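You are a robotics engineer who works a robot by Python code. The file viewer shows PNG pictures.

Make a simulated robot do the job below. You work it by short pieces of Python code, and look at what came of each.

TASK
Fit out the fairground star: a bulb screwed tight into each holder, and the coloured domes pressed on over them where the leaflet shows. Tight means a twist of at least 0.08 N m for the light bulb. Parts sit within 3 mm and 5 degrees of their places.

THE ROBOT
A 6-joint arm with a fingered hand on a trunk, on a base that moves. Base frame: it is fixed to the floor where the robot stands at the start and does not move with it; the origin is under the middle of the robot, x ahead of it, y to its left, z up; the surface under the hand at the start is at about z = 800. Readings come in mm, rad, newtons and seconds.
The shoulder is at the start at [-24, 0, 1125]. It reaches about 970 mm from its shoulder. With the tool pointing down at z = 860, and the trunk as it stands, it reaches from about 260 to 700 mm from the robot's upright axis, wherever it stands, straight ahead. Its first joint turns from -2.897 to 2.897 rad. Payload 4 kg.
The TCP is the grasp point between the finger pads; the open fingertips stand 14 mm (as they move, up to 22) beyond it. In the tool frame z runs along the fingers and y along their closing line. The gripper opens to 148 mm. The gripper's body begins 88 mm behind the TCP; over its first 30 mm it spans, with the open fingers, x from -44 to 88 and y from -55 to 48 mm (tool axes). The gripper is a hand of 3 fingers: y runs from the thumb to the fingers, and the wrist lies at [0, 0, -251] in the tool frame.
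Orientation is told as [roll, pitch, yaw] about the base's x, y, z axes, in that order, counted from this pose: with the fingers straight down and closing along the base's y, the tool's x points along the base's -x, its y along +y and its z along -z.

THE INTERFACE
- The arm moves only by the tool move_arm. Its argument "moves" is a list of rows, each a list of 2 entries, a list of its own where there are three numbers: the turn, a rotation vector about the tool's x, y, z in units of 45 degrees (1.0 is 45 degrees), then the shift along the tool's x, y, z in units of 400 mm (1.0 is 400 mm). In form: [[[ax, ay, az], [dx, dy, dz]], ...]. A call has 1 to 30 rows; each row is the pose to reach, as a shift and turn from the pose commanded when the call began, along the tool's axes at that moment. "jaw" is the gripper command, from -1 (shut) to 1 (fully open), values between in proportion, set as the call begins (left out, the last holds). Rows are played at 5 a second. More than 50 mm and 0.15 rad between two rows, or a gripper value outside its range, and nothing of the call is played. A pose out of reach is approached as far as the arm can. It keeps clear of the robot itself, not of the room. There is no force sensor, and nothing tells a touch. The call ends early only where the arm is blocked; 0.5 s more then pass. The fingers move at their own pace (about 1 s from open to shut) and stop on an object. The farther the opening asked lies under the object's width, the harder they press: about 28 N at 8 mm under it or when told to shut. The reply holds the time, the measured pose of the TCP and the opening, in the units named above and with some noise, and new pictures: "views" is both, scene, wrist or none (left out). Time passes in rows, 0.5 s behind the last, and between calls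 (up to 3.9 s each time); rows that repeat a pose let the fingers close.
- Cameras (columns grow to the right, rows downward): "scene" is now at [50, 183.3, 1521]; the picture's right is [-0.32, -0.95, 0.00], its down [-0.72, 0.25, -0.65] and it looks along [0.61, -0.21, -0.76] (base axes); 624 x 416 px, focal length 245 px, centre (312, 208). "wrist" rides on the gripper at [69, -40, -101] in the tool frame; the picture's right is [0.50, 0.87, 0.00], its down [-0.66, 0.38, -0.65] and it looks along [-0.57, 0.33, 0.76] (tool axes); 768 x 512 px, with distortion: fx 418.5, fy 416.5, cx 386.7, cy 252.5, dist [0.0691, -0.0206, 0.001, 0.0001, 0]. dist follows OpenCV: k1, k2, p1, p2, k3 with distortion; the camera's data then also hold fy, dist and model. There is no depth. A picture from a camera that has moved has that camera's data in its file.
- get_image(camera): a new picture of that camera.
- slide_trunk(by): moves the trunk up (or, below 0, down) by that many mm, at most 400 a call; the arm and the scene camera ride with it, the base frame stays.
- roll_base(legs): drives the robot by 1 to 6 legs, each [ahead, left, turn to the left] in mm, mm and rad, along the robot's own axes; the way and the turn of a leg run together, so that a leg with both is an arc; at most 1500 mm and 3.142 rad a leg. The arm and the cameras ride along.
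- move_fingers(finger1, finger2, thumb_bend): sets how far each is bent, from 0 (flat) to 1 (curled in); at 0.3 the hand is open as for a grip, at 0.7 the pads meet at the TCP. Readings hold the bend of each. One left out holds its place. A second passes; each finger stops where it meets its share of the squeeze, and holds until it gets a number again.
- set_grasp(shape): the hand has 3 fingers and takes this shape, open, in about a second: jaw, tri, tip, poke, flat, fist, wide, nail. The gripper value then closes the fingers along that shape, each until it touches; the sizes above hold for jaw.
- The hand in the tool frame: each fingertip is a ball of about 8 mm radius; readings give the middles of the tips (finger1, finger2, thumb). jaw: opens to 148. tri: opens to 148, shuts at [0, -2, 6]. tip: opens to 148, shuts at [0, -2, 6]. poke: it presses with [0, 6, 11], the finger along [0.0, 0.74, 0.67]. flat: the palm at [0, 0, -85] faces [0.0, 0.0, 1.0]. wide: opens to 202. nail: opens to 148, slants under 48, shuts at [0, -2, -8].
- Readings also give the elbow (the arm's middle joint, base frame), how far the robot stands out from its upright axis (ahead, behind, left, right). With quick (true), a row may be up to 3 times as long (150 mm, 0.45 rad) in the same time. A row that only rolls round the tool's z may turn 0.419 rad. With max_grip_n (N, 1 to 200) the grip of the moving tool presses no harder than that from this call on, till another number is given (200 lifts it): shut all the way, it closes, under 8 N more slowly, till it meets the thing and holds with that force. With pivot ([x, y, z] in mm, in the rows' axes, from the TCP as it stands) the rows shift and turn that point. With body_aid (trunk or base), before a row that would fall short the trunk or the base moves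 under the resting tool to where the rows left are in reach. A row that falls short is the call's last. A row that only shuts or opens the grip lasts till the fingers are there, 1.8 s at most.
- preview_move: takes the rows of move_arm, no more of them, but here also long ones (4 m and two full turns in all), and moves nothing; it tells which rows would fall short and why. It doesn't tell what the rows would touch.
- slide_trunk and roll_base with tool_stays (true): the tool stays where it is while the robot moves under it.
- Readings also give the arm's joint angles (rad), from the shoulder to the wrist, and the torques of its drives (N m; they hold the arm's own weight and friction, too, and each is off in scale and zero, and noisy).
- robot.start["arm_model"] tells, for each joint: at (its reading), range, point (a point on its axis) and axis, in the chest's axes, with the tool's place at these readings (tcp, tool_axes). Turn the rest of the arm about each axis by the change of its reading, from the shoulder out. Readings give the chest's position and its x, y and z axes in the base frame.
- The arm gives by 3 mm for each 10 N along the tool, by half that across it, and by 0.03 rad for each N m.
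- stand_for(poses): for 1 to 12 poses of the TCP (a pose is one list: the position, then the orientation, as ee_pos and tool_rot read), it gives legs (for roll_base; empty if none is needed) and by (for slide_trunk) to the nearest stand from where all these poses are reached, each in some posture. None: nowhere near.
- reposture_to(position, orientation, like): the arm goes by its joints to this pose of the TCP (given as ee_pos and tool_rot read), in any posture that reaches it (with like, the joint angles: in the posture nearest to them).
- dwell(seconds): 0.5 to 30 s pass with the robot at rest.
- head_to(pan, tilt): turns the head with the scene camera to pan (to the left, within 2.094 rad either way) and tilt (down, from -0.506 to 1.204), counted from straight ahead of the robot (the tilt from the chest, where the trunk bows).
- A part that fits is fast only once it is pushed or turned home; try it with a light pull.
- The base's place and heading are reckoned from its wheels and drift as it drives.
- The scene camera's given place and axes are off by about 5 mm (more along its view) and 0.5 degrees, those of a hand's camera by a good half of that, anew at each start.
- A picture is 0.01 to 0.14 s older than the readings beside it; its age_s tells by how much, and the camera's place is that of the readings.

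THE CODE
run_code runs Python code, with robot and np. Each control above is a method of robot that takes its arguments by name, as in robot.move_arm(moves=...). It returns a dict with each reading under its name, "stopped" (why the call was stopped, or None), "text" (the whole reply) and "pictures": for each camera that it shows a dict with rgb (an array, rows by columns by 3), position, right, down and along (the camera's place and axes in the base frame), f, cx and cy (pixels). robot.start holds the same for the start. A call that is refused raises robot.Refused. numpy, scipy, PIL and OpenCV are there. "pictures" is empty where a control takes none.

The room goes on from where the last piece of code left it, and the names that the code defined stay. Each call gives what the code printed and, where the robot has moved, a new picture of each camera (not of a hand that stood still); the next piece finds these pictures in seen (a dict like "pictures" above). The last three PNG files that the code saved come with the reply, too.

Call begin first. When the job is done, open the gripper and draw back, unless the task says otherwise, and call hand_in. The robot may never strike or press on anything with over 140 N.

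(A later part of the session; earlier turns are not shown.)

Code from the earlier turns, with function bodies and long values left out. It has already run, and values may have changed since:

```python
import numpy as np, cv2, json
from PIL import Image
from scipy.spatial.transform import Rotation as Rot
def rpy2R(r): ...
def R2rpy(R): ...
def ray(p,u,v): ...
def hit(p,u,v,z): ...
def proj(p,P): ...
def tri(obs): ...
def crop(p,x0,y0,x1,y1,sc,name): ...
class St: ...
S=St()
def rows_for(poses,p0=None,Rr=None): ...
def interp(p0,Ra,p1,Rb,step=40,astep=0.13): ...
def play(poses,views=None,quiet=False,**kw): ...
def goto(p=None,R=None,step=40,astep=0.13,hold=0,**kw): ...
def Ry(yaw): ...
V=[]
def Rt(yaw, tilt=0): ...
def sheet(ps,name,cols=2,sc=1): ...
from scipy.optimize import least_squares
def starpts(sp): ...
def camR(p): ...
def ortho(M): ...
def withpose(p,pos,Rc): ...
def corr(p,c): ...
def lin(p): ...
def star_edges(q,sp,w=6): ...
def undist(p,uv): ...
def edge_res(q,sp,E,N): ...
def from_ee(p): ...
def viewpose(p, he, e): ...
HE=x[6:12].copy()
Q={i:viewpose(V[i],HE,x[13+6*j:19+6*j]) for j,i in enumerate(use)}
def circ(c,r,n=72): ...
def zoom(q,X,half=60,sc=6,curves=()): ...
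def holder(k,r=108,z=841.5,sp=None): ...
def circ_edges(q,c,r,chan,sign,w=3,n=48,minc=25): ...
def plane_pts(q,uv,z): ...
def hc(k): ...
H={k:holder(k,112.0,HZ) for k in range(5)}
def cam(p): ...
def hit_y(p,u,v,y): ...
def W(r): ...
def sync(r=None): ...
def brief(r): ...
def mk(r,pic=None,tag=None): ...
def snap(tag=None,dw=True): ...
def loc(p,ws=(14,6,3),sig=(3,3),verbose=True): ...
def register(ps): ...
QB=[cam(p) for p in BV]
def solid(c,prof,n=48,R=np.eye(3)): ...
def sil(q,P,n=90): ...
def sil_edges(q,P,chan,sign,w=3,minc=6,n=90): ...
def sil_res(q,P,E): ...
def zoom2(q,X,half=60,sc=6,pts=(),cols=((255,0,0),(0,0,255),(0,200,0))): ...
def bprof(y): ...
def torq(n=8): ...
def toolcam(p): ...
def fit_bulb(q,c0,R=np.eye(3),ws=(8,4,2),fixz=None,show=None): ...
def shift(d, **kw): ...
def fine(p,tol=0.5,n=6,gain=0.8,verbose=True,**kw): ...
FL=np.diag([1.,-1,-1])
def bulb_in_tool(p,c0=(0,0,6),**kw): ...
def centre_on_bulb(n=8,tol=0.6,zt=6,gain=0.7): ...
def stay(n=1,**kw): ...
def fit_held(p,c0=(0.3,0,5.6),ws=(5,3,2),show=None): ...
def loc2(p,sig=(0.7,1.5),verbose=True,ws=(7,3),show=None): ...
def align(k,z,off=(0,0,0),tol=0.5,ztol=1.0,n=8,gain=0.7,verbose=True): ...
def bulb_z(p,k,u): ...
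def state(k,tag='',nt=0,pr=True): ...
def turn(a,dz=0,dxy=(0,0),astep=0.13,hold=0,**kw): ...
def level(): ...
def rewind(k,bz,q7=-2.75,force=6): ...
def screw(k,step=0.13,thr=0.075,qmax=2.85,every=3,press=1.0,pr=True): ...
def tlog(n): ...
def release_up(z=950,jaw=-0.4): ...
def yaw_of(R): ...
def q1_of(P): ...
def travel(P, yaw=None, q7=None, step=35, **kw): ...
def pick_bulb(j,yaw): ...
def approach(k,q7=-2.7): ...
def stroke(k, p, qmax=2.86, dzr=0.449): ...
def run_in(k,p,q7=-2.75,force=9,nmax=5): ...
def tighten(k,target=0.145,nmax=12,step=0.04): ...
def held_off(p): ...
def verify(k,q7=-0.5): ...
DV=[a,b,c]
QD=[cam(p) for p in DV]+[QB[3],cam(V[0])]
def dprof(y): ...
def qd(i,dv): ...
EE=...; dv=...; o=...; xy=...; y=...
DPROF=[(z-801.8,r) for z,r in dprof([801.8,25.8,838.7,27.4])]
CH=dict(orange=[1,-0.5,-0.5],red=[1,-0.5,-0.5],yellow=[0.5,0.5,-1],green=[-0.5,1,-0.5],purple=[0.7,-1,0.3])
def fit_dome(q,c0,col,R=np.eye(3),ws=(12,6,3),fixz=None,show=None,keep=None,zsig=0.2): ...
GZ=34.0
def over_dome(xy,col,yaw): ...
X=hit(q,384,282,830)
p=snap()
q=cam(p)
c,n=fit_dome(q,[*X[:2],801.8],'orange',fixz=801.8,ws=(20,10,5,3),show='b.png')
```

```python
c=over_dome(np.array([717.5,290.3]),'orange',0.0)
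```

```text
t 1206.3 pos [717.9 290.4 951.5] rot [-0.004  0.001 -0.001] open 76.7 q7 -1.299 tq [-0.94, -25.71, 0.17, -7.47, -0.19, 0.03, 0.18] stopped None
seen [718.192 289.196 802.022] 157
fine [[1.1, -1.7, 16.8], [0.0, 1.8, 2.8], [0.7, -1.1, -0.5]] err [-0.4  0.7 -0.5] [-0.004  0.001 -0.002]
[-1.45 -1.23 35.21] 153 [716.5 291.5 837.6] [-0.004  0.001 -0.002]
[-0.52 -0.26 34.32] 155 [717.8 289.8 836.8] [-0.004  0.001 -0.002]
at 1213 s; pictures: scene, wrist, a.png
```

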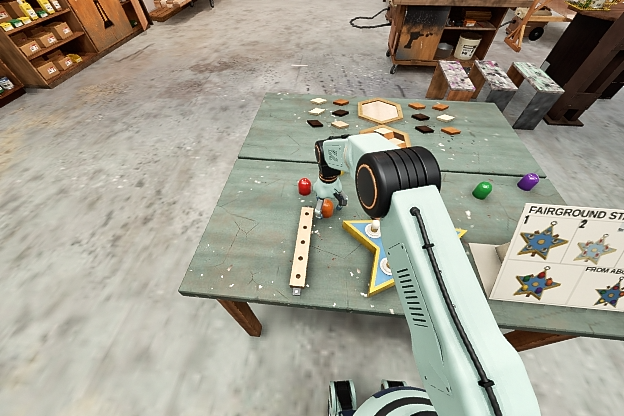

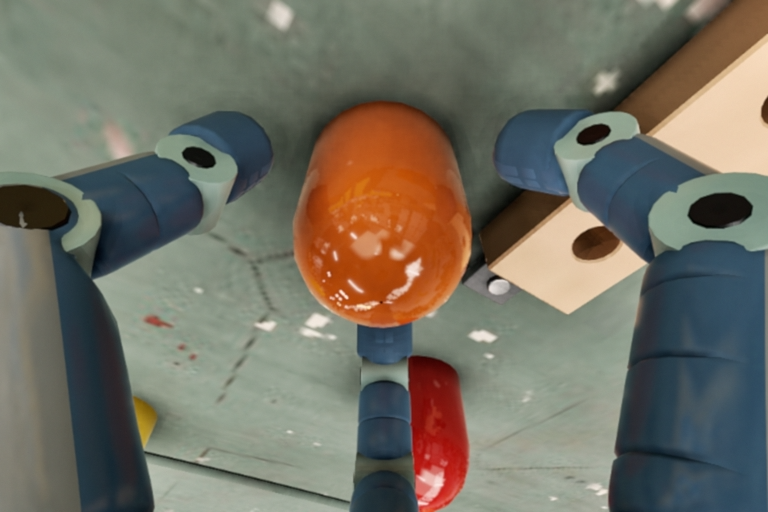

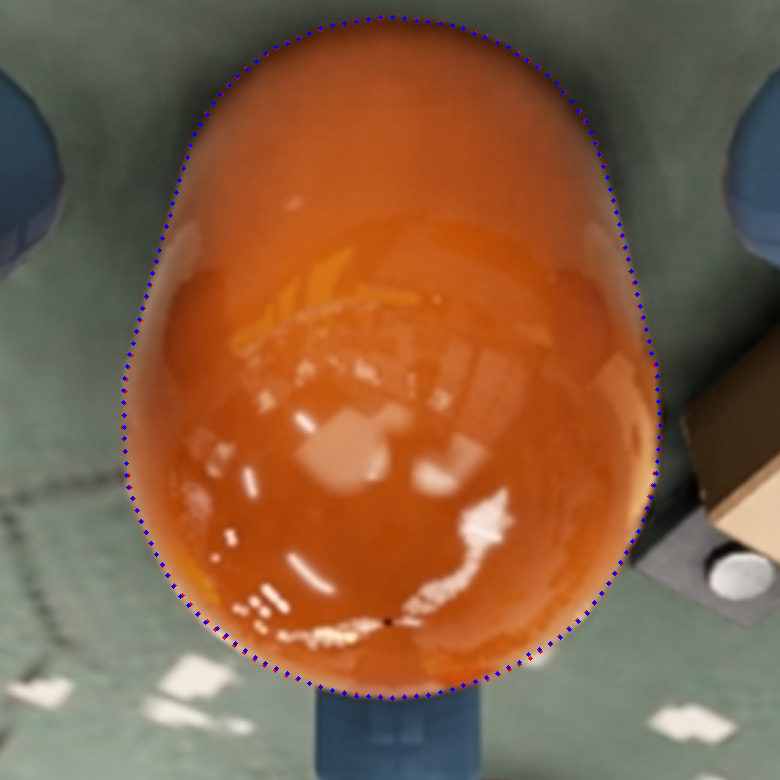

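```python
def not_fingers(E):
    return ~((E[:,1]>135)&(E[:,1]<232))
def fit_dome5(q,c0,col,R=np.eye(3),ws=(7,4,2.5),show=None,keep=None,tsig=0.05):
    x=np.r_[c0,0,0].astype(float)
    def P(x): return solid(x[:3],DPROF,R=Rot.from_rotvec([x[3]/1000,x[4]/1000,0]).as_matrix()@R)
    for w in ws:
        E=sil_edges(q,P(x),CH[col],-1,w=w,minc=5,n=200)
        if keep is not None: E=E[keep(E)]
        o=least_squares(lambda x:np.r_[sil_res(q,P(x),E),x[3:]/1000/tsig],x,loss='cauchy',f_scale=0.5 if w<4 else 1.5); x=o.x
    if show: Image.fromarray(zoom2(q,x[:3]+R@[0,0,32],130,3,[sil(q,P(x),160),E])).save(show)
    return x,int((np.abs(o.fun)<0.8).sum())
def grab_dome(col,force=10,z=985):
    p=snap(dw=False); print('before',fit_dome5(toolcam(p),[0,0,GZ],col,R=FL))
    stay(3,jaw=-0.22,max_grip_n=5); stay(8,jaw=-1,max_grip_n=5); r=stay(4,jaw=-1,max_grip_n=force); print(r['opening'],r['fingertips'])
    p0=snap(); print('shut',fit_dome5(toolcam(p0),[0,0,GZ],col,R=FL,keep=not_fingers))
    sync(); goto(S.p+[0,0,16],step=4,quiet=True); sync(); goto([S.p[0],S.p[1],z],step=15)
    p2=snap(); x,n=fit_dome5(toolcam(p2),[0,0,GZ],col,R=FL,keep=not_fingers,show='a.png'); print('lifted',x,n,S.last['opening'],np.mean(S.last['fingertips'],0))
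    return x
xd=grab_dome('orange')
```

```text
before (array([-0.549, -0.232, 34.184, -3.513, -5.415]), 195)
46.6 [[25.9, 15.1, 6.0], [-26.6, 14.5, 6.3], [0.3, -30.2, 5.6]]
shut (array([ -0.052,  -0.604,  33.641, -10.183,   0.577]), 131)
t 1221.2 pos [718.6 287.8 986.6] rot [-0.004  0.001 -0.002] open 46.6 q7 -1.299 tq [-0.11, -25.26, -0.41, -8.11, -0.17, 0.1, 0.26] stopped None
lifted [-0.103 -0.55  34.113 -6.541 13.393] 127 46.6 [-0.133 -0.2    5.967]
at 1222 s; pictures: scene, wrist, a.png
```

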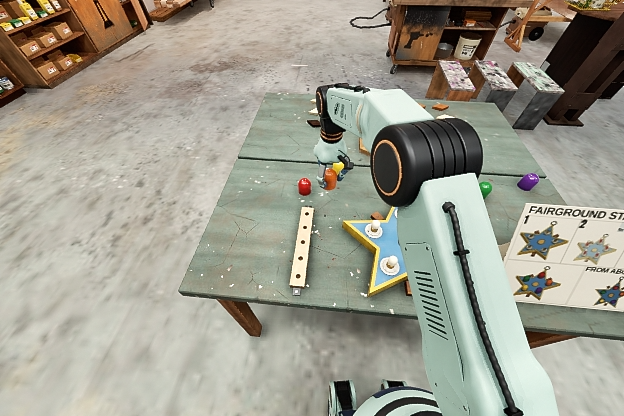

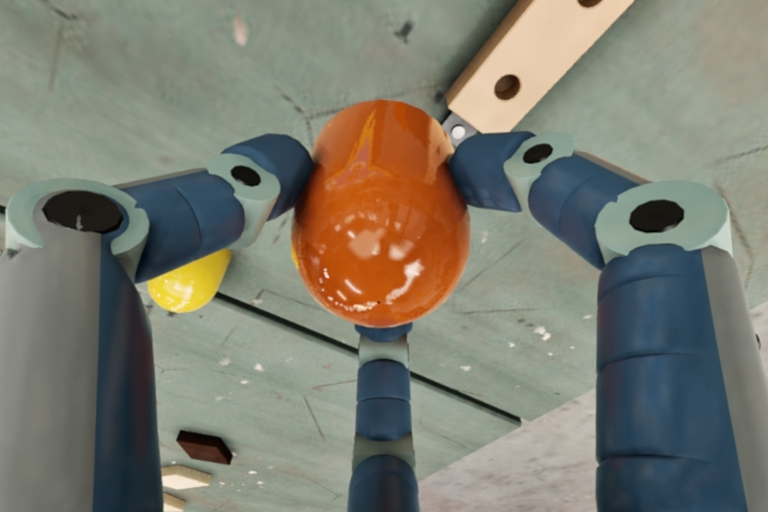

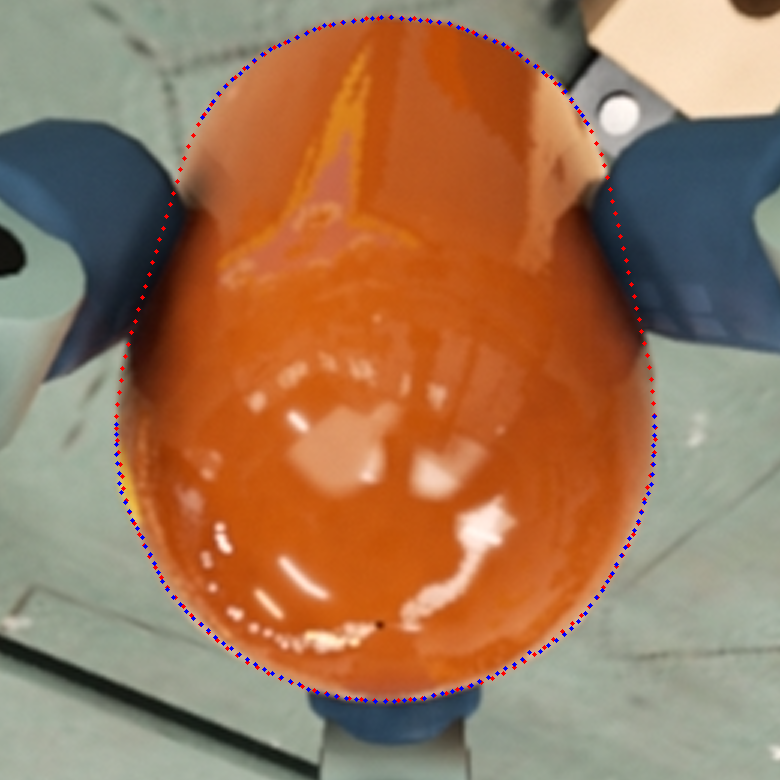

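```python
def dstate(k,col,tag='',nt=0,show=None):
    t7=torq(nt)[0] if nt else np.array(S.last['joint torques'])
    p=snap(dw=False); loc2(p,verbose=False)
    x,n=fit_dome5(toolcam(p),S.xd[:3],col,R=FL,keep=not_fingers,show=show)
    rim=p['true']+p['Rtrue']@x[:3]; ax=p['Rtrue']@Rot.from_rotvec([x[3]/1000,x[4]/1000,0]).as_matrix()@[0,0,-1]
    p['rim']=rim; p['x']=x; o=np.r_[H[k][:2],0]
    print(tag,'cmd',(S.p-o).round(1),'true',(p['true']-o).round(1),'inhand',x.round(1),n,'rim',(rim-o).round(1),'tilt deg',np.degrees(ax[:2]).round(1),'op',S.last['opening'],'tq',t7[[0,1,3,4,5]].round(1))
    return p
def dome_approach(k,col,xd,yaw):
    S.xd=xd.copy()
    travel([*H[k][:2],975],yaw=yaw); level()
    p=align(k,945,xd,tol=1.5,ztol=3,n=3); im0=p['rgb']
    sync(); goto(S.p+[0,0,905-S.p[2]],step=7,quiet=True)
    p=align(k,897,xd,tol=0.8,ztol=1.5,n=4); dstate(k,col)
    p=align(k,855+xd[2],xd,tol=0.55,ztol=1.0,n=8); p=dstate(k,col,show='a.png')
    return p
p=dome_approach(4,'orange',xd,-0.56)
```

```text
t 1224.5 pos [588.  -79.6 970.4] rot [ 0.006 -0.002 -0.561] open 47.1 q7 -1.457 tq [1.64, -20.42, -0.16, -6.92, -0.17, -0.11, 0.14] stopped None
align [[0.2, -0.4, 24.6], [0.1, -0.2, 8.2], [-0.0, -0.3, 2.8]]
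align [[-0.7, 0.7, 6.3], [1.1, -0.8, 0.8], [-0.7, 0.8, 1.3], [-0.6, -0.2, 1.2]]
 cmd [  0.3   1.  898.4] true [ -0.4   0.3 898.2] inhand [-0.5 -0.6 34.2 -2.1 10.5] 90 rim [ -0.2  -0.3 864.1] tilt deg [ 0.2 -0.6] op 47.2 tq [  2.  -21.2  -6.3  -0.1   0.1]
align [[-0.6, -0.2, 9.1], [0.5, -0.2, 2.7], [-1.0, 0.9, 0.4], [0.2, -0.0, 0.4]]
 cmd [ -0.3   1.3 890. ] true [  0.4   0.5 889.5] inhand [-0.4 -0.8 33.8  0.2  1.9] 108 rim [  0.4  -0.3 855.7] tilt deg [-0.1 -0.2] op 47.2 tq [  2.  -21.2  -6.2  -0.1   0.1]
at 1231 s; pictures: scene, wrist, a.png
```

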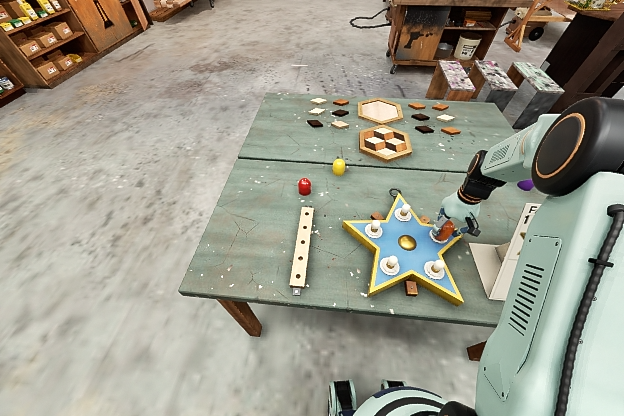

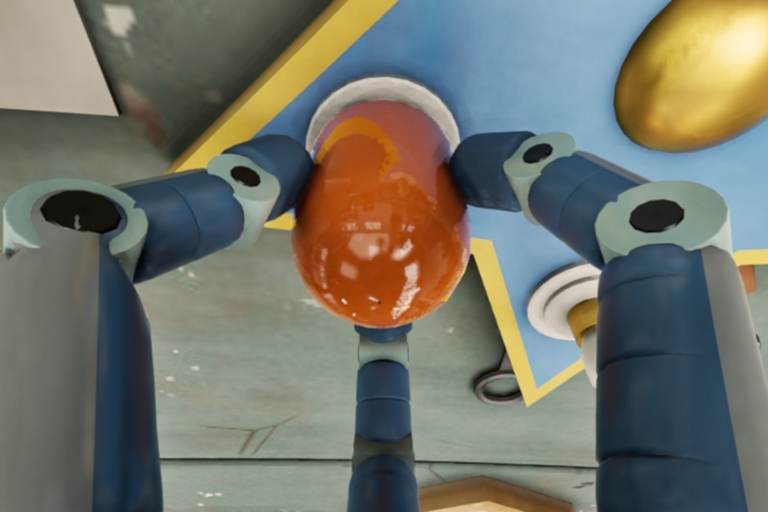

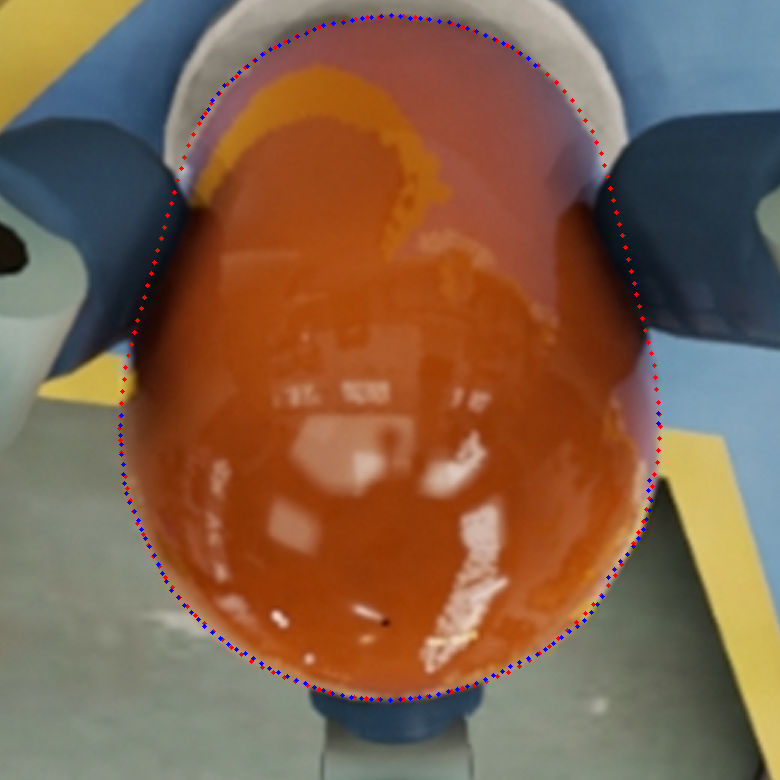

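```python
for i in range(10):
    off=p['rim'][:2]-H[4][:2]
    goto(S.p+np.r_[-0.4*off if np.linalg.norm(off)>0.6 else [0,0],-1.5],quiet=True); p=dstate(4,'orange',show='a.png')
    if p['rim'][2]-(S.p[2]-34)>4.0: break
```

```text
cmd [ -0.3   1.3 888.5] true [  0.4   0.4 888.4] inhand [-0.4 -0.7 33.9  0.1  4.3] 108 rim [  0.4  -0.3 854.5] tilt deg [ 0.  -0.3] op 47.2 tq [  1.6 -22.   -6.2  -0.1   0. ]
 cmd [ -0.3   1.3 887. ] true [  0.7   0.4 886.3] inhand [-0.3 -0.7 33.9 -0.9  8.6] 110 rim [  0.7  -0.3 852.3] tilt deg [ 0.2 -0.5] op 47.2 tq [  1.5 -22.6  -6.4  -0.2   0. ]
 cmd [ -0.5   1.4 885.5] true [  0.6   0.4 884.6] inhand [-0.3 -0.7 33.8 -1.2  5.5] 113 rim [  0.6  -0.3 850.7] tilt deg [ 0.  -0.4] op 47.2 tq [  1.4 -21.8  -6.1  -0.   -0. ]
 cmd [ -0.8   1.5 884. ] true [ -0.4   0.4 883.5] inhand [-0.2 -0.7 33.8 -1.4  6.3] 109 rim [ -0.5  -0.2 849.7] tilt deg [ 0.1 -0.4] op 47.2 tq [  2.1 -21.9  -5.8  -0.1   0. ]
 cmd [ -0.8   1.5 882.5] true [  0.7   0.4 881.6] inhand [-0.4 -0.6 34.  -1.7  7.5] 112 rim [  0.8  -0.3 847.6] tilt deg [ 0.1 -0.5] op 47.2 tq [  1.3 -22.7  -6.2  -0.1  -0.1]
 cmd [ -1.1   1.6 881. ] true [  0.5   0.4 880.5] inhand [-0.4 -0.6 34.  -1.3  7.2] 108 rim [  0.7  -0.3 846.5] tilt deg [ 0.1 -0.4] op 47.2 tq [  1.5 -22.3  -5.7  -0.1  -0.1]
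 cmd [ -1.3   1.7 879.5] true [ -1.    0.3 880.1] inhand [-0.3 -0.7 33.8  1.7  6.9] 113 rim [ -0.9  -0.5 846.3] tilt deg [ 0.2 -0.2] op 47.2 tq [  1.5 -22.4  -5.9  -0.2   0.1]
 cmd [ -1.    1.9 878. ] true [ -0.3   0.5 879. ] inhand [-0.6 -0.2 33.4  9.3 11.3] 114 rim [  0.1  -0.  845.6] tilt deg [0.9 0.1] op 47.5 tq [  2.  -18.5  -3.6  -0.4   0.8]
 cmd [ -1.    1.9 876.5] true [ -0.3   0.5 878.8] inhand [-0.6 -0.2 33.2  8.1 11.1] 111 rim [  0.1   0.  845.6] tilt deg [0.8 0.1] op 47.6 tq [  1.6 -17.1  -3.4  -0.4   0.5]
 cmd [ -1.    1.9 875. ] true [ -0.3   0.6 878.4] inhand [-0.6 -0.3 32.9  8.4 11.6] 111 rim [  0.1  -0.  845.5] tilt deg [0.8 0.1] op 47.8 tq [  1.8 -16.8  -3.   -0.3   0.5]
at 1236 s; pictures: scene, wrist, a.png
```

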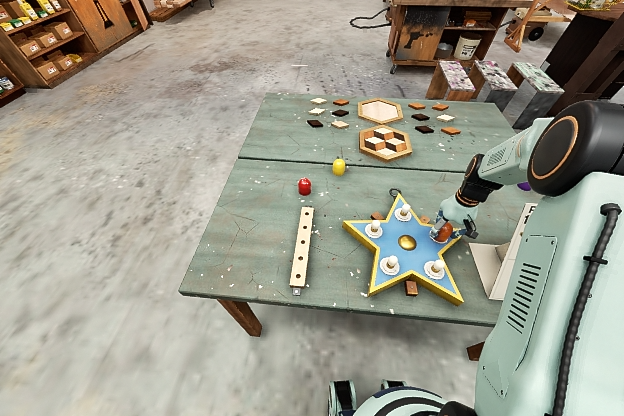

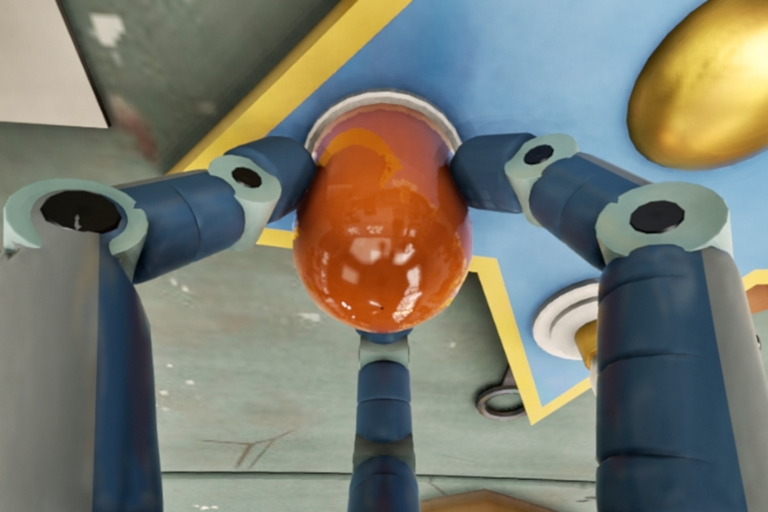

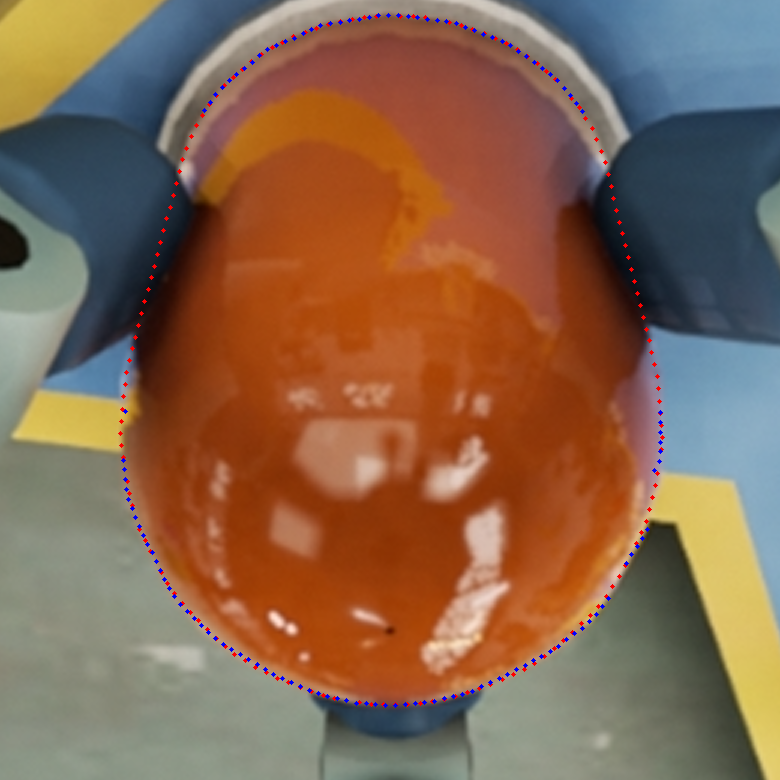

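```python
stay(4,jaw=-1,max_grip_n=16)
for i in range(3):
    goto(S.p+[0,0,-1.5],quiet=True); p=dstate(4,'orange',nt=2)
print('pull')
z=p['true'][2]
for dz in (4,3,1.5,1.5,1.5,1.5):
    goto(S.p+[0,0,dz],quiet=True); p=dstate(4,'orange',nt=2)
    if p['rim'][2]>846.6: break
```

```text
cmd [ -1.    1.9 873.5] true [ -0.2   0.5 878. ] inhand [-0.5 -0.3 32.4  8.6 12. ] 112 rim [  0.1  -0.  845.6] tilt deg [0.8 0.1] op 47.6 tq [  1.7 -14.1  -2.3  -0.3   0.3]
 cmd [ -1.    1.9 872. ] true [ -0.    0.7 877.9] inhand [-0.4 -0.5 32.2  7.3  9.1] 109 rim [  0.1  -0.  845.7] tilt deg [0.7 0.2] op 47.7 tq [  0.2 -13.5  -2.4   0.2  -0. ]
 cmd [ -1.    1.9 870.5] true [  0.4   0.9 876.9] inhand [-0.2 -0.9 31.4  4.4  9.5] 114 rim [  0.2  -0.1 845.5] tilt deg [0.6 0.1] op 49.3 tq [  0.  -11.1  -1.5   0.2  -0.1]
pull
 cmd [ -1.    1.9 874.5] true [  0.2   1.  877.4] inhand [-0.4 -0.9 31.9  4.2  9.9] 112 rim [  0.1  -0.  845.5] tilt deg [0.6 0.1] op 49.4 tq [  0.4 -14.7  -2.3   0.1   0.5]
 cmd [ -1.    1.9 877.5] true [  0.4   0.9 878. ] inhand [-0.3 -0.8 32.4  4.9  8.2] 110 rim [  0.1  -0.1 845.6] tilt deg [0.7 0.1] op 49.4 tq [  1.2 -19.2  -4.4  -0.1   0. ]
 cmd [ -1.    1.9 879. ] true [  0.2   0.8 878.1] inhand [-0.4 -0.7 32.4  5.4  7.8] 114 rim [  0.1  -0.1 845.7] tilt deg [0.7 0.1] op 49.3 tq [  1.8 -19.4  -4.   -0.2   0.4]
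 cmd [ -1.    1.9 880.5] true [  0.3   0.8 878.4] inhand [-0.4 -0.7 32.8  6.1  8.4] 111 rim [  0.1  -0.1 845.6] tilt deg [0.8 0.1] op 49.2 tq [  1.8 -21.2  -5.3  -0.2   0.2]
 cmd [ -1.    1.9 882. ] true [  0.    0.8 878.8] inhand [-0.6 -0.6 33.2  7.3  9.6] 110 rim [  0.1  -0.  845.5] tilt deg [0.9 0.1] op 49.2 tq [  2.1 -23.9  -5.9  -0.2   0.7]
 cmd [ -1.    1.9 883.5] true [ -0.1   0.6 878.9] inhand [-0.7 -0.5 33.5  7.4  8.4] 111 rim [  0.2  -0.1 845.4] tilt deg [0.8 0. ] op 48.7 tq [  2.2 -25.6  -6.5  -0.3   0.8]
at 1250 s; pictures: scene, wrist
```

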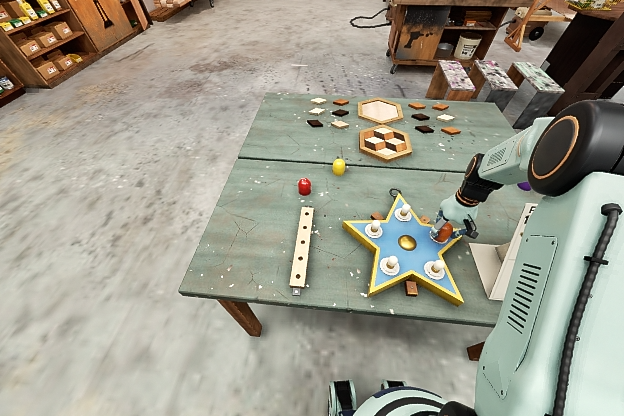

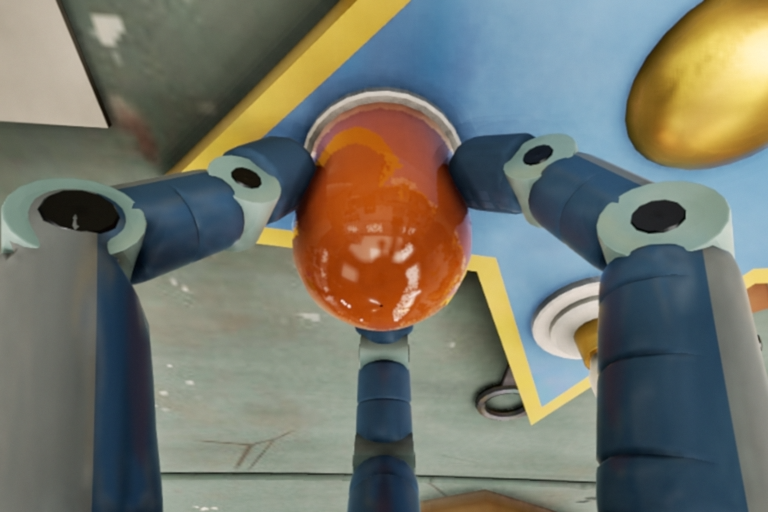

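```python
goto(S.p+[0,0,-8],step=3,quiet=True); goto(S.p+[0,0,2.5],quiet=True)
stay(5,jaw=-0.03); p=dstate(4,'orange','open')
sync(); goto([S.p[0],S.p[1],975],step=12)
travel([690,290,965],yaw=-0.3,jaw=1); p=snap(); q=cam(p)
```

```text
open cmd [ -1.    1.9 878. ] true [ -0.9  -0.3 876.6] inhand [ 0.7 -3.2 30.9 73.3 -1.5] 34 rim [ -3.3  -2.6 845.7] tilt deg [2.4 3.5] op 72.0 tq [  1.4 -22.1  -6.1  -0.2   0. ]
t 1255.2 pos [586.4 -76.2 976. ] rot [ 0.     0.003 -0.558] open 72.0 q7 -1.445 tq [1.62, -20.02, -0.03, -6.81, -0.14, 0.09, 0.15] stopped None
t 1258.0 pos [692.6 288.  963.7] rot [ 0.001 -0.002 -0.302] open 147.5 q7 -0.986 tq [-0.31, -24.29, -0.17, -7.27, -0.06, 0.1, 0.15] stopped None
at 1258 s; pictures: scene, wrist
```

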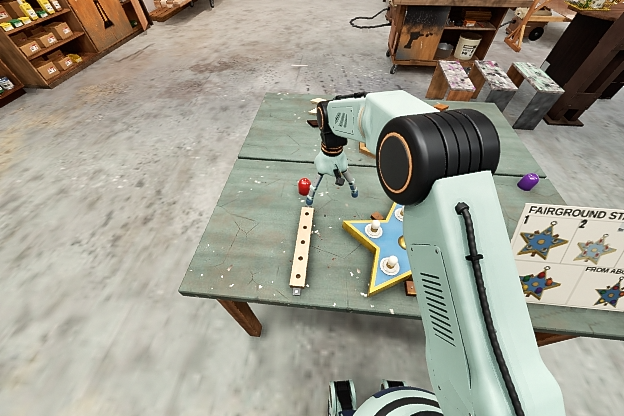

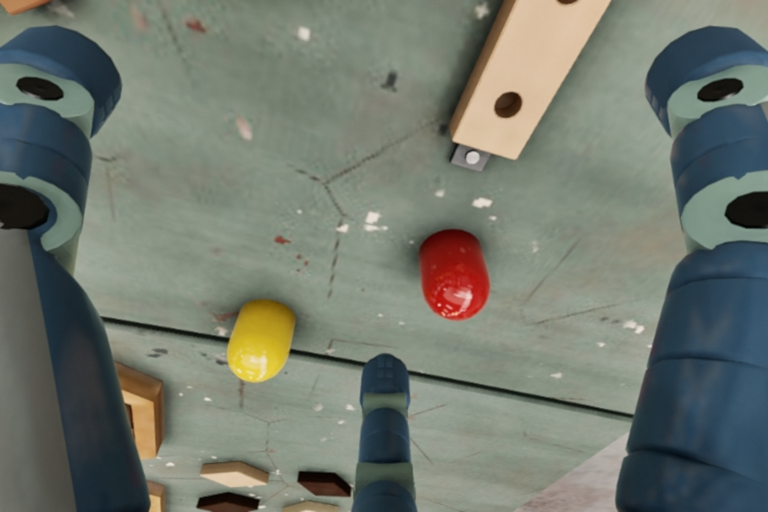

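```python
DP={}
for col,uv in (('red',(455,275)),('yellow',(262,341))):
    X=hit(q,*uv,832); c,n=fit_dome(q,[*X[:2],801.8],col,fixz=801.8,ws=(12,6,3),zsig=0.05); DP[col]=c[:2]; print(col,c,n)
travel([560,150,1000],yaw=-0.6)
r=robot.roll_base(legs=[[80,100,0]]); S.last=r; sync(); print(r['stopped'],r['robot x, y, heading'],r['chest position'])
travel([560,330,1000],yaw=-3.3); p=snap()
```

```text
red [831.502 373.204 799.291] 160
yellow [944.81 228.76 801.79] 160
t 1260.1 pos [ 561.8  149.2 1001.7] rot [-0.     0.004 -0.596] open 147.5 q7 -0.925 tq [0.41, -17.4, -0.3, -6.48, -0.22, 0.07, 0.19] stopped None
None [186.4, 225.1, 0.003] [134.2, 228.6, 1129.8]
t 1266.8 pos [559.7 330.3 999.9] rot [0.003 0.002 2.98 ] open 147.5 q7 2.039 tq [0.32, -13.94, 0.05, -6.62, 0.02, 0.05, 0.16] stopped None
at 1267 s; pictures: scene, wrist
```

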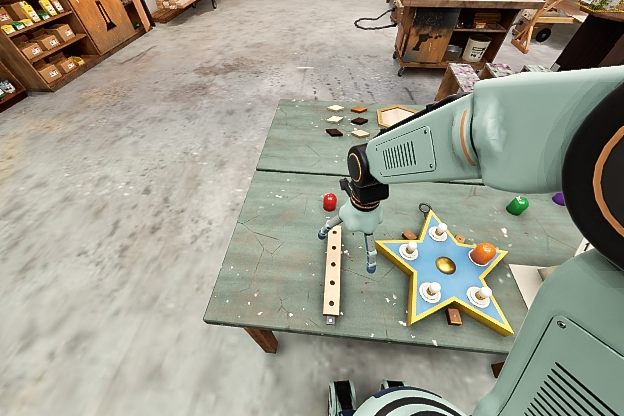

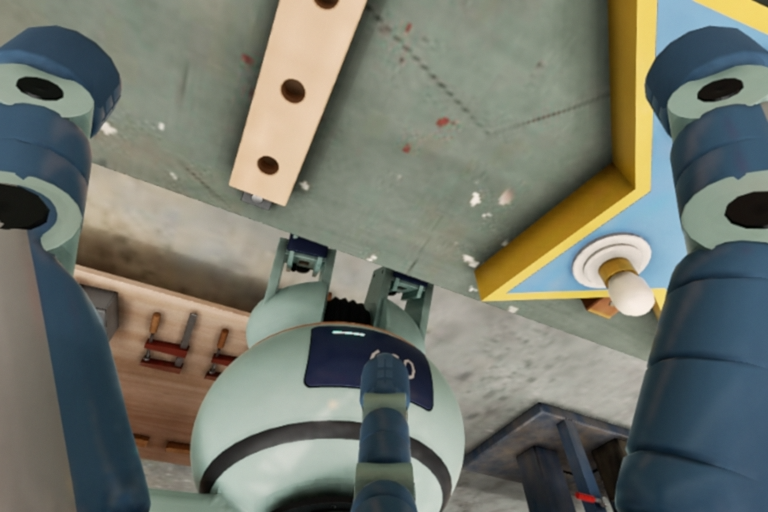

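```python
q=cam(p); print('edge',hit(q,100,165,801.5),hit(q,420,280,801.5),hit(q,640,358,801.5))
travel([560,130,1000],yaw=-1.9); a=snap()
travel([540,60,1000],yaw=-0.7); b=snap()
register([a,b])
def prev(P,R):
    sync(); ps=interp(S.p,S.R,np.array(P,float),R,step=400,astep=1.5)
    return robot.preview_move(moves=rows_for(ps))['text']
print(prev([830,373,836],Ry(-0.3)))
print(prev([945,229,836],Ry(-0.5)))
for t in (0.2,0.3,0.4): print(t,prev([945,229,836],Rot.from_rotvec([0,-t,0]).as_matrix()@Ry(-0.5)))
```

```text
edge [396.223 504.274 801.5  ] [369.07  219.776 801.5  ] [344.161 -71.829 801.5  ]
t 1270.2 pos [559.7 129.  998.4] rot [ 0.001  0.006 -1.898] open 147.5 q7 0.023 tq [0.1, -15.02, 0.21, -5.76, -0.14, -0.08, 0.2] stopped None
t 1273.1 pos [ 543.    60.7 1001.5] rot [-0.003  0.006 -0.698] open 147.5 q7 -1.36 tq [0.98, -14.3, 0.35, -6.46, -0.23, 0.16, 0.32] stopped None
loc [-0.068 -0.293 -0.136  2.077 -0.204  1.36 ] n 162 edges [0, 1, 2, 3, 4, 5, 6, 7, 8, 9] res 0.07
loc [-0.485  0.146 -0.644 -1.316  2.09   0.899] n 130 edges [0, 1, 2, 3, 6, 7, 8, 9] res 0.07
registered 0.0011297028054429155 [-0.673 -2.868 -0.109]
every row is in reach
fingertips at the last pose, as now bent (base frame): [[774.0, 433.0, 829.0], [910.0, 391.0, 830.0], [805.0, 294.0, 830.0]]
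would fall short: row 2 (row 2: the arm is stretched; short by 63.0 mm and 0.017 rad; no clear posture reaches the last pose from here; it does with the base 200.0 mm ahead and 0.0 to the left; it does with the tool turned by [0.14, -0.506, 0.0] rad about the base axes; with body_aid the robot looks for a place from which the rows are in reach)
fingertips at the last pose, as now bent (base frame): [[902.0, 299.0, 830.0], [1026.0, 230.0, 830.0], [905.0, 157.0, 830.0]]
0.2 would fall short: row 2 (row 2: the arm is stretched; short by 7.0 mm and 0.0 rad; no clear posture reaches the last pose from here; it does with the base 100.0 mm ahead and 0.0 to the left; it does with the tool turned by [0.07, -0.244, 0.017] rad about the base axes; with body_aid the robot looks for a place from which the rows are in reach)
fingertips at the last pose, as now bent (base frame): [[904.0, 299.0, 822.0], [1026.0, 230.0, 847.0], [907.0, 157.0, 823.0]]
0.3 every row is in reach
fingertips at the last pose, as now bent (base frame): [[906.0, 298.0, 818.0], [1024.0, 230.0, 855.0], [909.0, 157.0, 819.0]]
0.4 every row is in reach
fingertips at the last pose, as now bent (base frame): [[908.0, 298.0, 814.0], [1022.0, 230.0, 863.0], [910.0, 156.0, 816.0]]
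at 1274 s; pictures: scene, wrist
```

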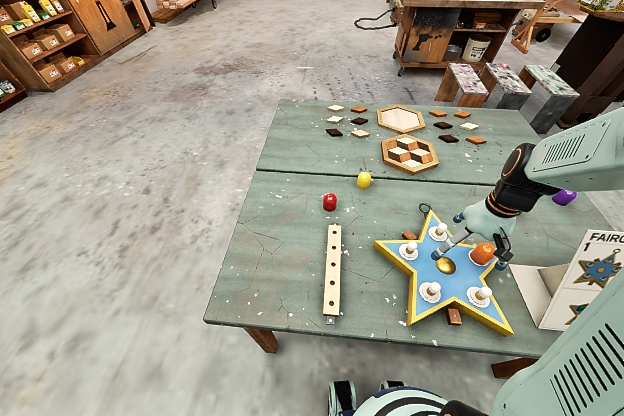

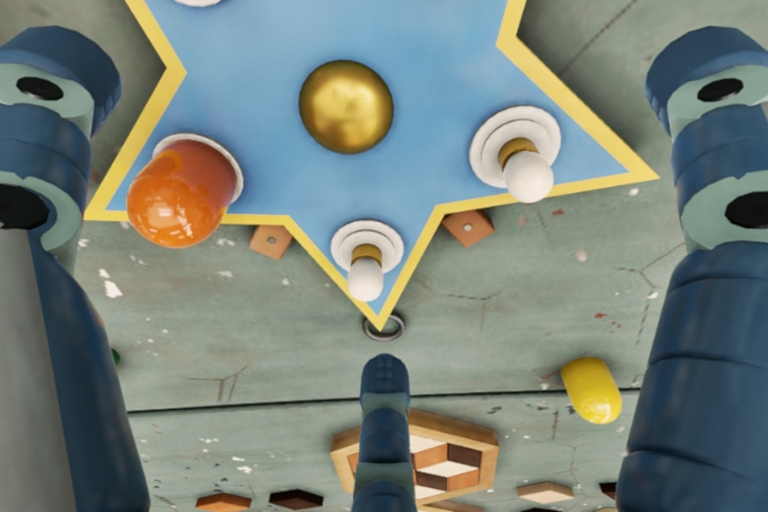

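```python
for pp in (a,b):
    loc2(pp); print(fit_dome5(viewpose(pp,HE,pp['e']),[*H[4][:2],845.5],'orange'))
travel([740,300,975],yaw=-0.3)
c=over_dome(np.array([829.5,372.5]),'red',-0.3)
```

```text
loc2 [ 0.2  -0.17  0.2   1.58 -0.43  0.31] n 162 [(0, 72), (1, 79), (2, 75), (3, 70), (4, 45)] res 0.14
(array([587.98 , -61.963, 850.261, 164.192,   2.1  ]), 77)
loc2 [-0.26  0.12 -0.27 -0.95  2.05 -0.01] n 130 [(0, 59), (1, 72), (4, 52)] res 0.14
(array([582.47 , -65.659, 848.977, 276.574, 165.173]), 141)
t 1275.8 pos [735.5 299.4 974.4] rot [-0.006  0.001 -0.302] open 147.5 q7 -1.121 tq [0.5, -22.41, -0.31, -6.82, -0.09, 0.06, 0.17] stopped None
t 1277.0 pos [828.4 369.3 951.8] rot [ 0.004 -0.005 -0.302] open 87.8 q7 -1.044 tq [-0.32, -26.96, -0.34, -7.61, -0.02, 0.0, 0.18] stopped None
seen [828.296 372.77  801.809] 161
fine [[3.1, 0.7, 16.6], [0.0, -1.2, 1.7], [0.6, -0.0, 1.6]] err [ 1.8  0.6 -0. ] [ 0.001  0.003 -0.302]
[-0.   -1.56 36.16] 149 [828.3 373.1 836. ] [ 0.001  0.003 -0.302]
[-0.3   0.12 33.76] 144 [827.9 371.5 835.2] [ 0.001  0.003 -0.302]
at 1284 s; pictures: scene, wrist, a.png
```

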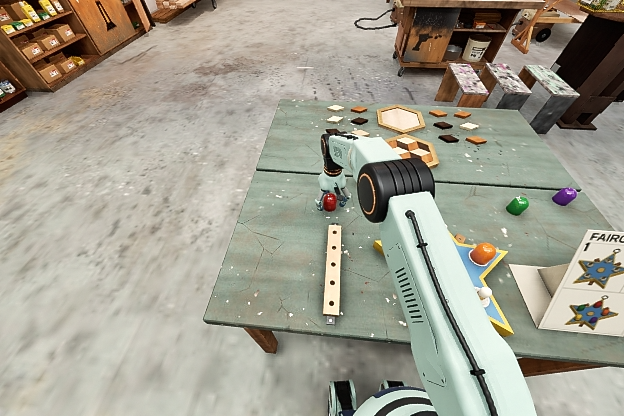

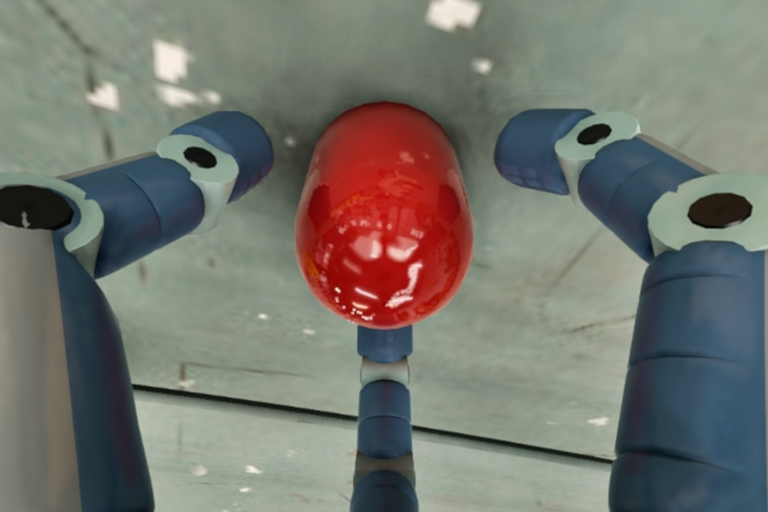

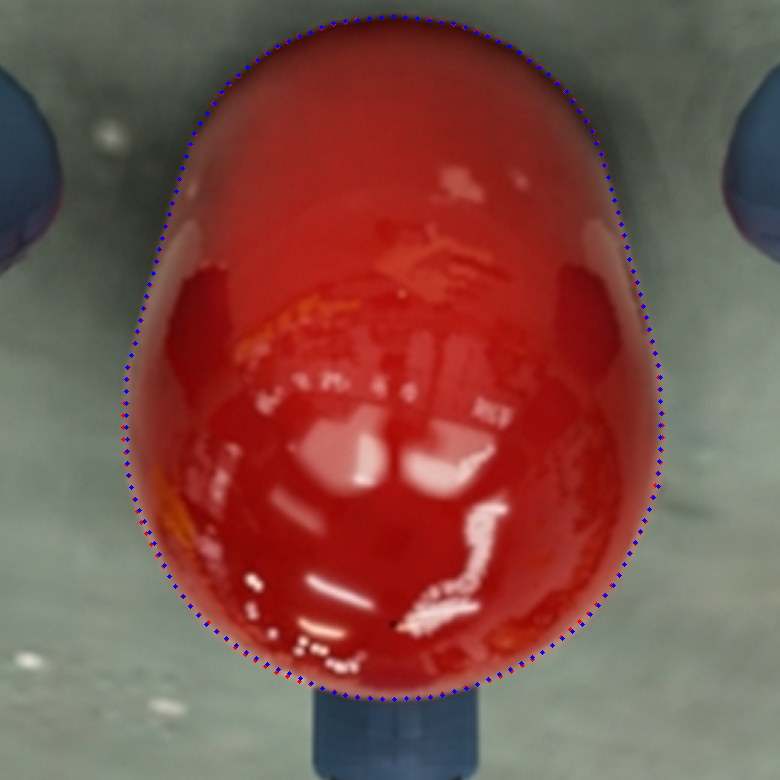

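```python
ims=[]
for pp in (a,b):
    q=viewpose(pp,HE,pp['e']); P=solid([*H[4][:2],845.5],DPROF)
    ims.append(zoom2(q,[*H[4][:2],870],90,4,[sil(q,P),sil_edges(q,P,CH['orange'],-1,w=7,minc=5)]))
sheet(ims,'a.png')
```

```text
at 1284 s; pictures: a.png
```

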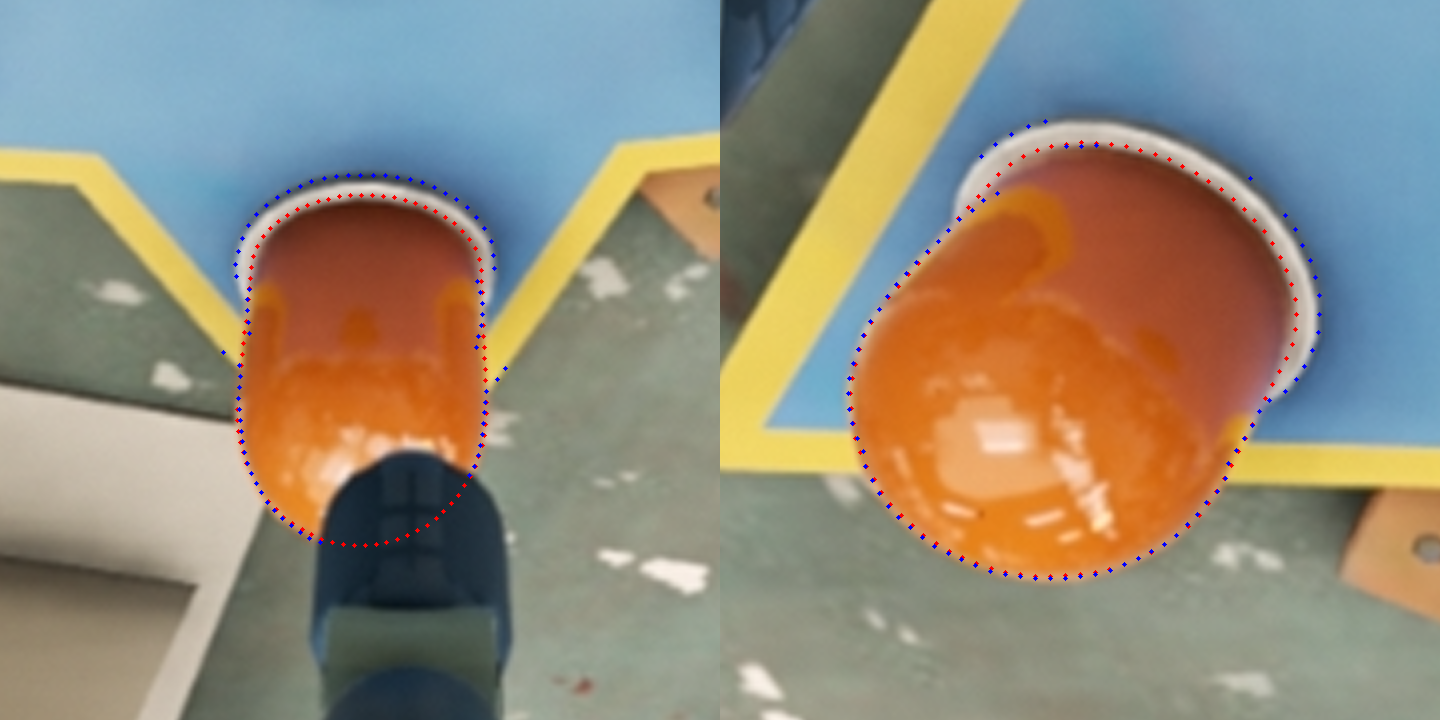

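```python
xd=grab_dome('red')
assert np.linalg.norm(xd[:2])<2.5 and abs(xd[2]-34)<3 and np.abs(xd[3:]).max()<50
p=dome_approach(0,'red',xd,-0.9)
```

```text
before (array([-0.358,  0.043, 33.666,  1.64 , -6.001]), 180)
45.4 [[26.1, 15.3, 5.8], [-25.7, 14.6, 5.9], [0.3, -30.3, 6.2]]
shut (array([ 0.177,  0.001, 33.579, 10.301, 18.17 ]), 132)
t 1292.4 pos [828.5 373.7 985.7] rot [ 0.001  0.003 -0.302] open 45.5 q7 -1.042 tq [-0.42, -26.87, -0.35, -7.7, -0.15, 0.13, 0.23] stopped None
lifted [ 0.288  0.033 33.641 11.568 15.877] 131 45.5 [ 0.633 -0.067  5.933]
t 1295.6 pos [675.5  21.8 975.2] rot [ 0.002 -0.003 -0.896] open 45.5 q7 -1.103 tq [1.29, -20.92, -0.11, -7.21, -0.27, 0.08, 0.26] stopped None
align [[1.4, -0.8, 30.9], [-1.5, -1.1, 8.2], [1.2, -0.9, 3.7]]
align [[1.8, -0.0, 6.6], [0.6, 0.8, 2.6], [-0.5, -0.1, 0.5]]
 cmd [ -0.8  -0.4 898. ] true [ -0.3  -0.3 897.5] inhand [ 0.1  0.2 33.6  9.1 13. ] 118 rim [ -0.4  -0.2 863.9] tilt deg [ 1.1 -0.1] op 45.5 tq [  1.6 -23.1  -5.9  -0.2   0. ]
align [[-0.5, -0.1, 8.9], [-0.6, -0.8, 2.6], [-0.6, -0.6, 0.9], [0.5, 0.4, -0.2], [0.3, -0.7, 0.8], [0.3, 0.2, -0.2]]
 cmd [ -0.9   0.1 888.3] true [  0.5  -0.  888.4] inhand [ 0.   0.2 33.6  7.9 14.3] 110 rim [  0.5   0.1 854.8] tilt deg [ 1.  -0.3] op 45.5 tq [  1.6 -22.2  -5.9  -0.1  -0. ]
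at 1303 s; pictures: scene, wrist, a.png
```

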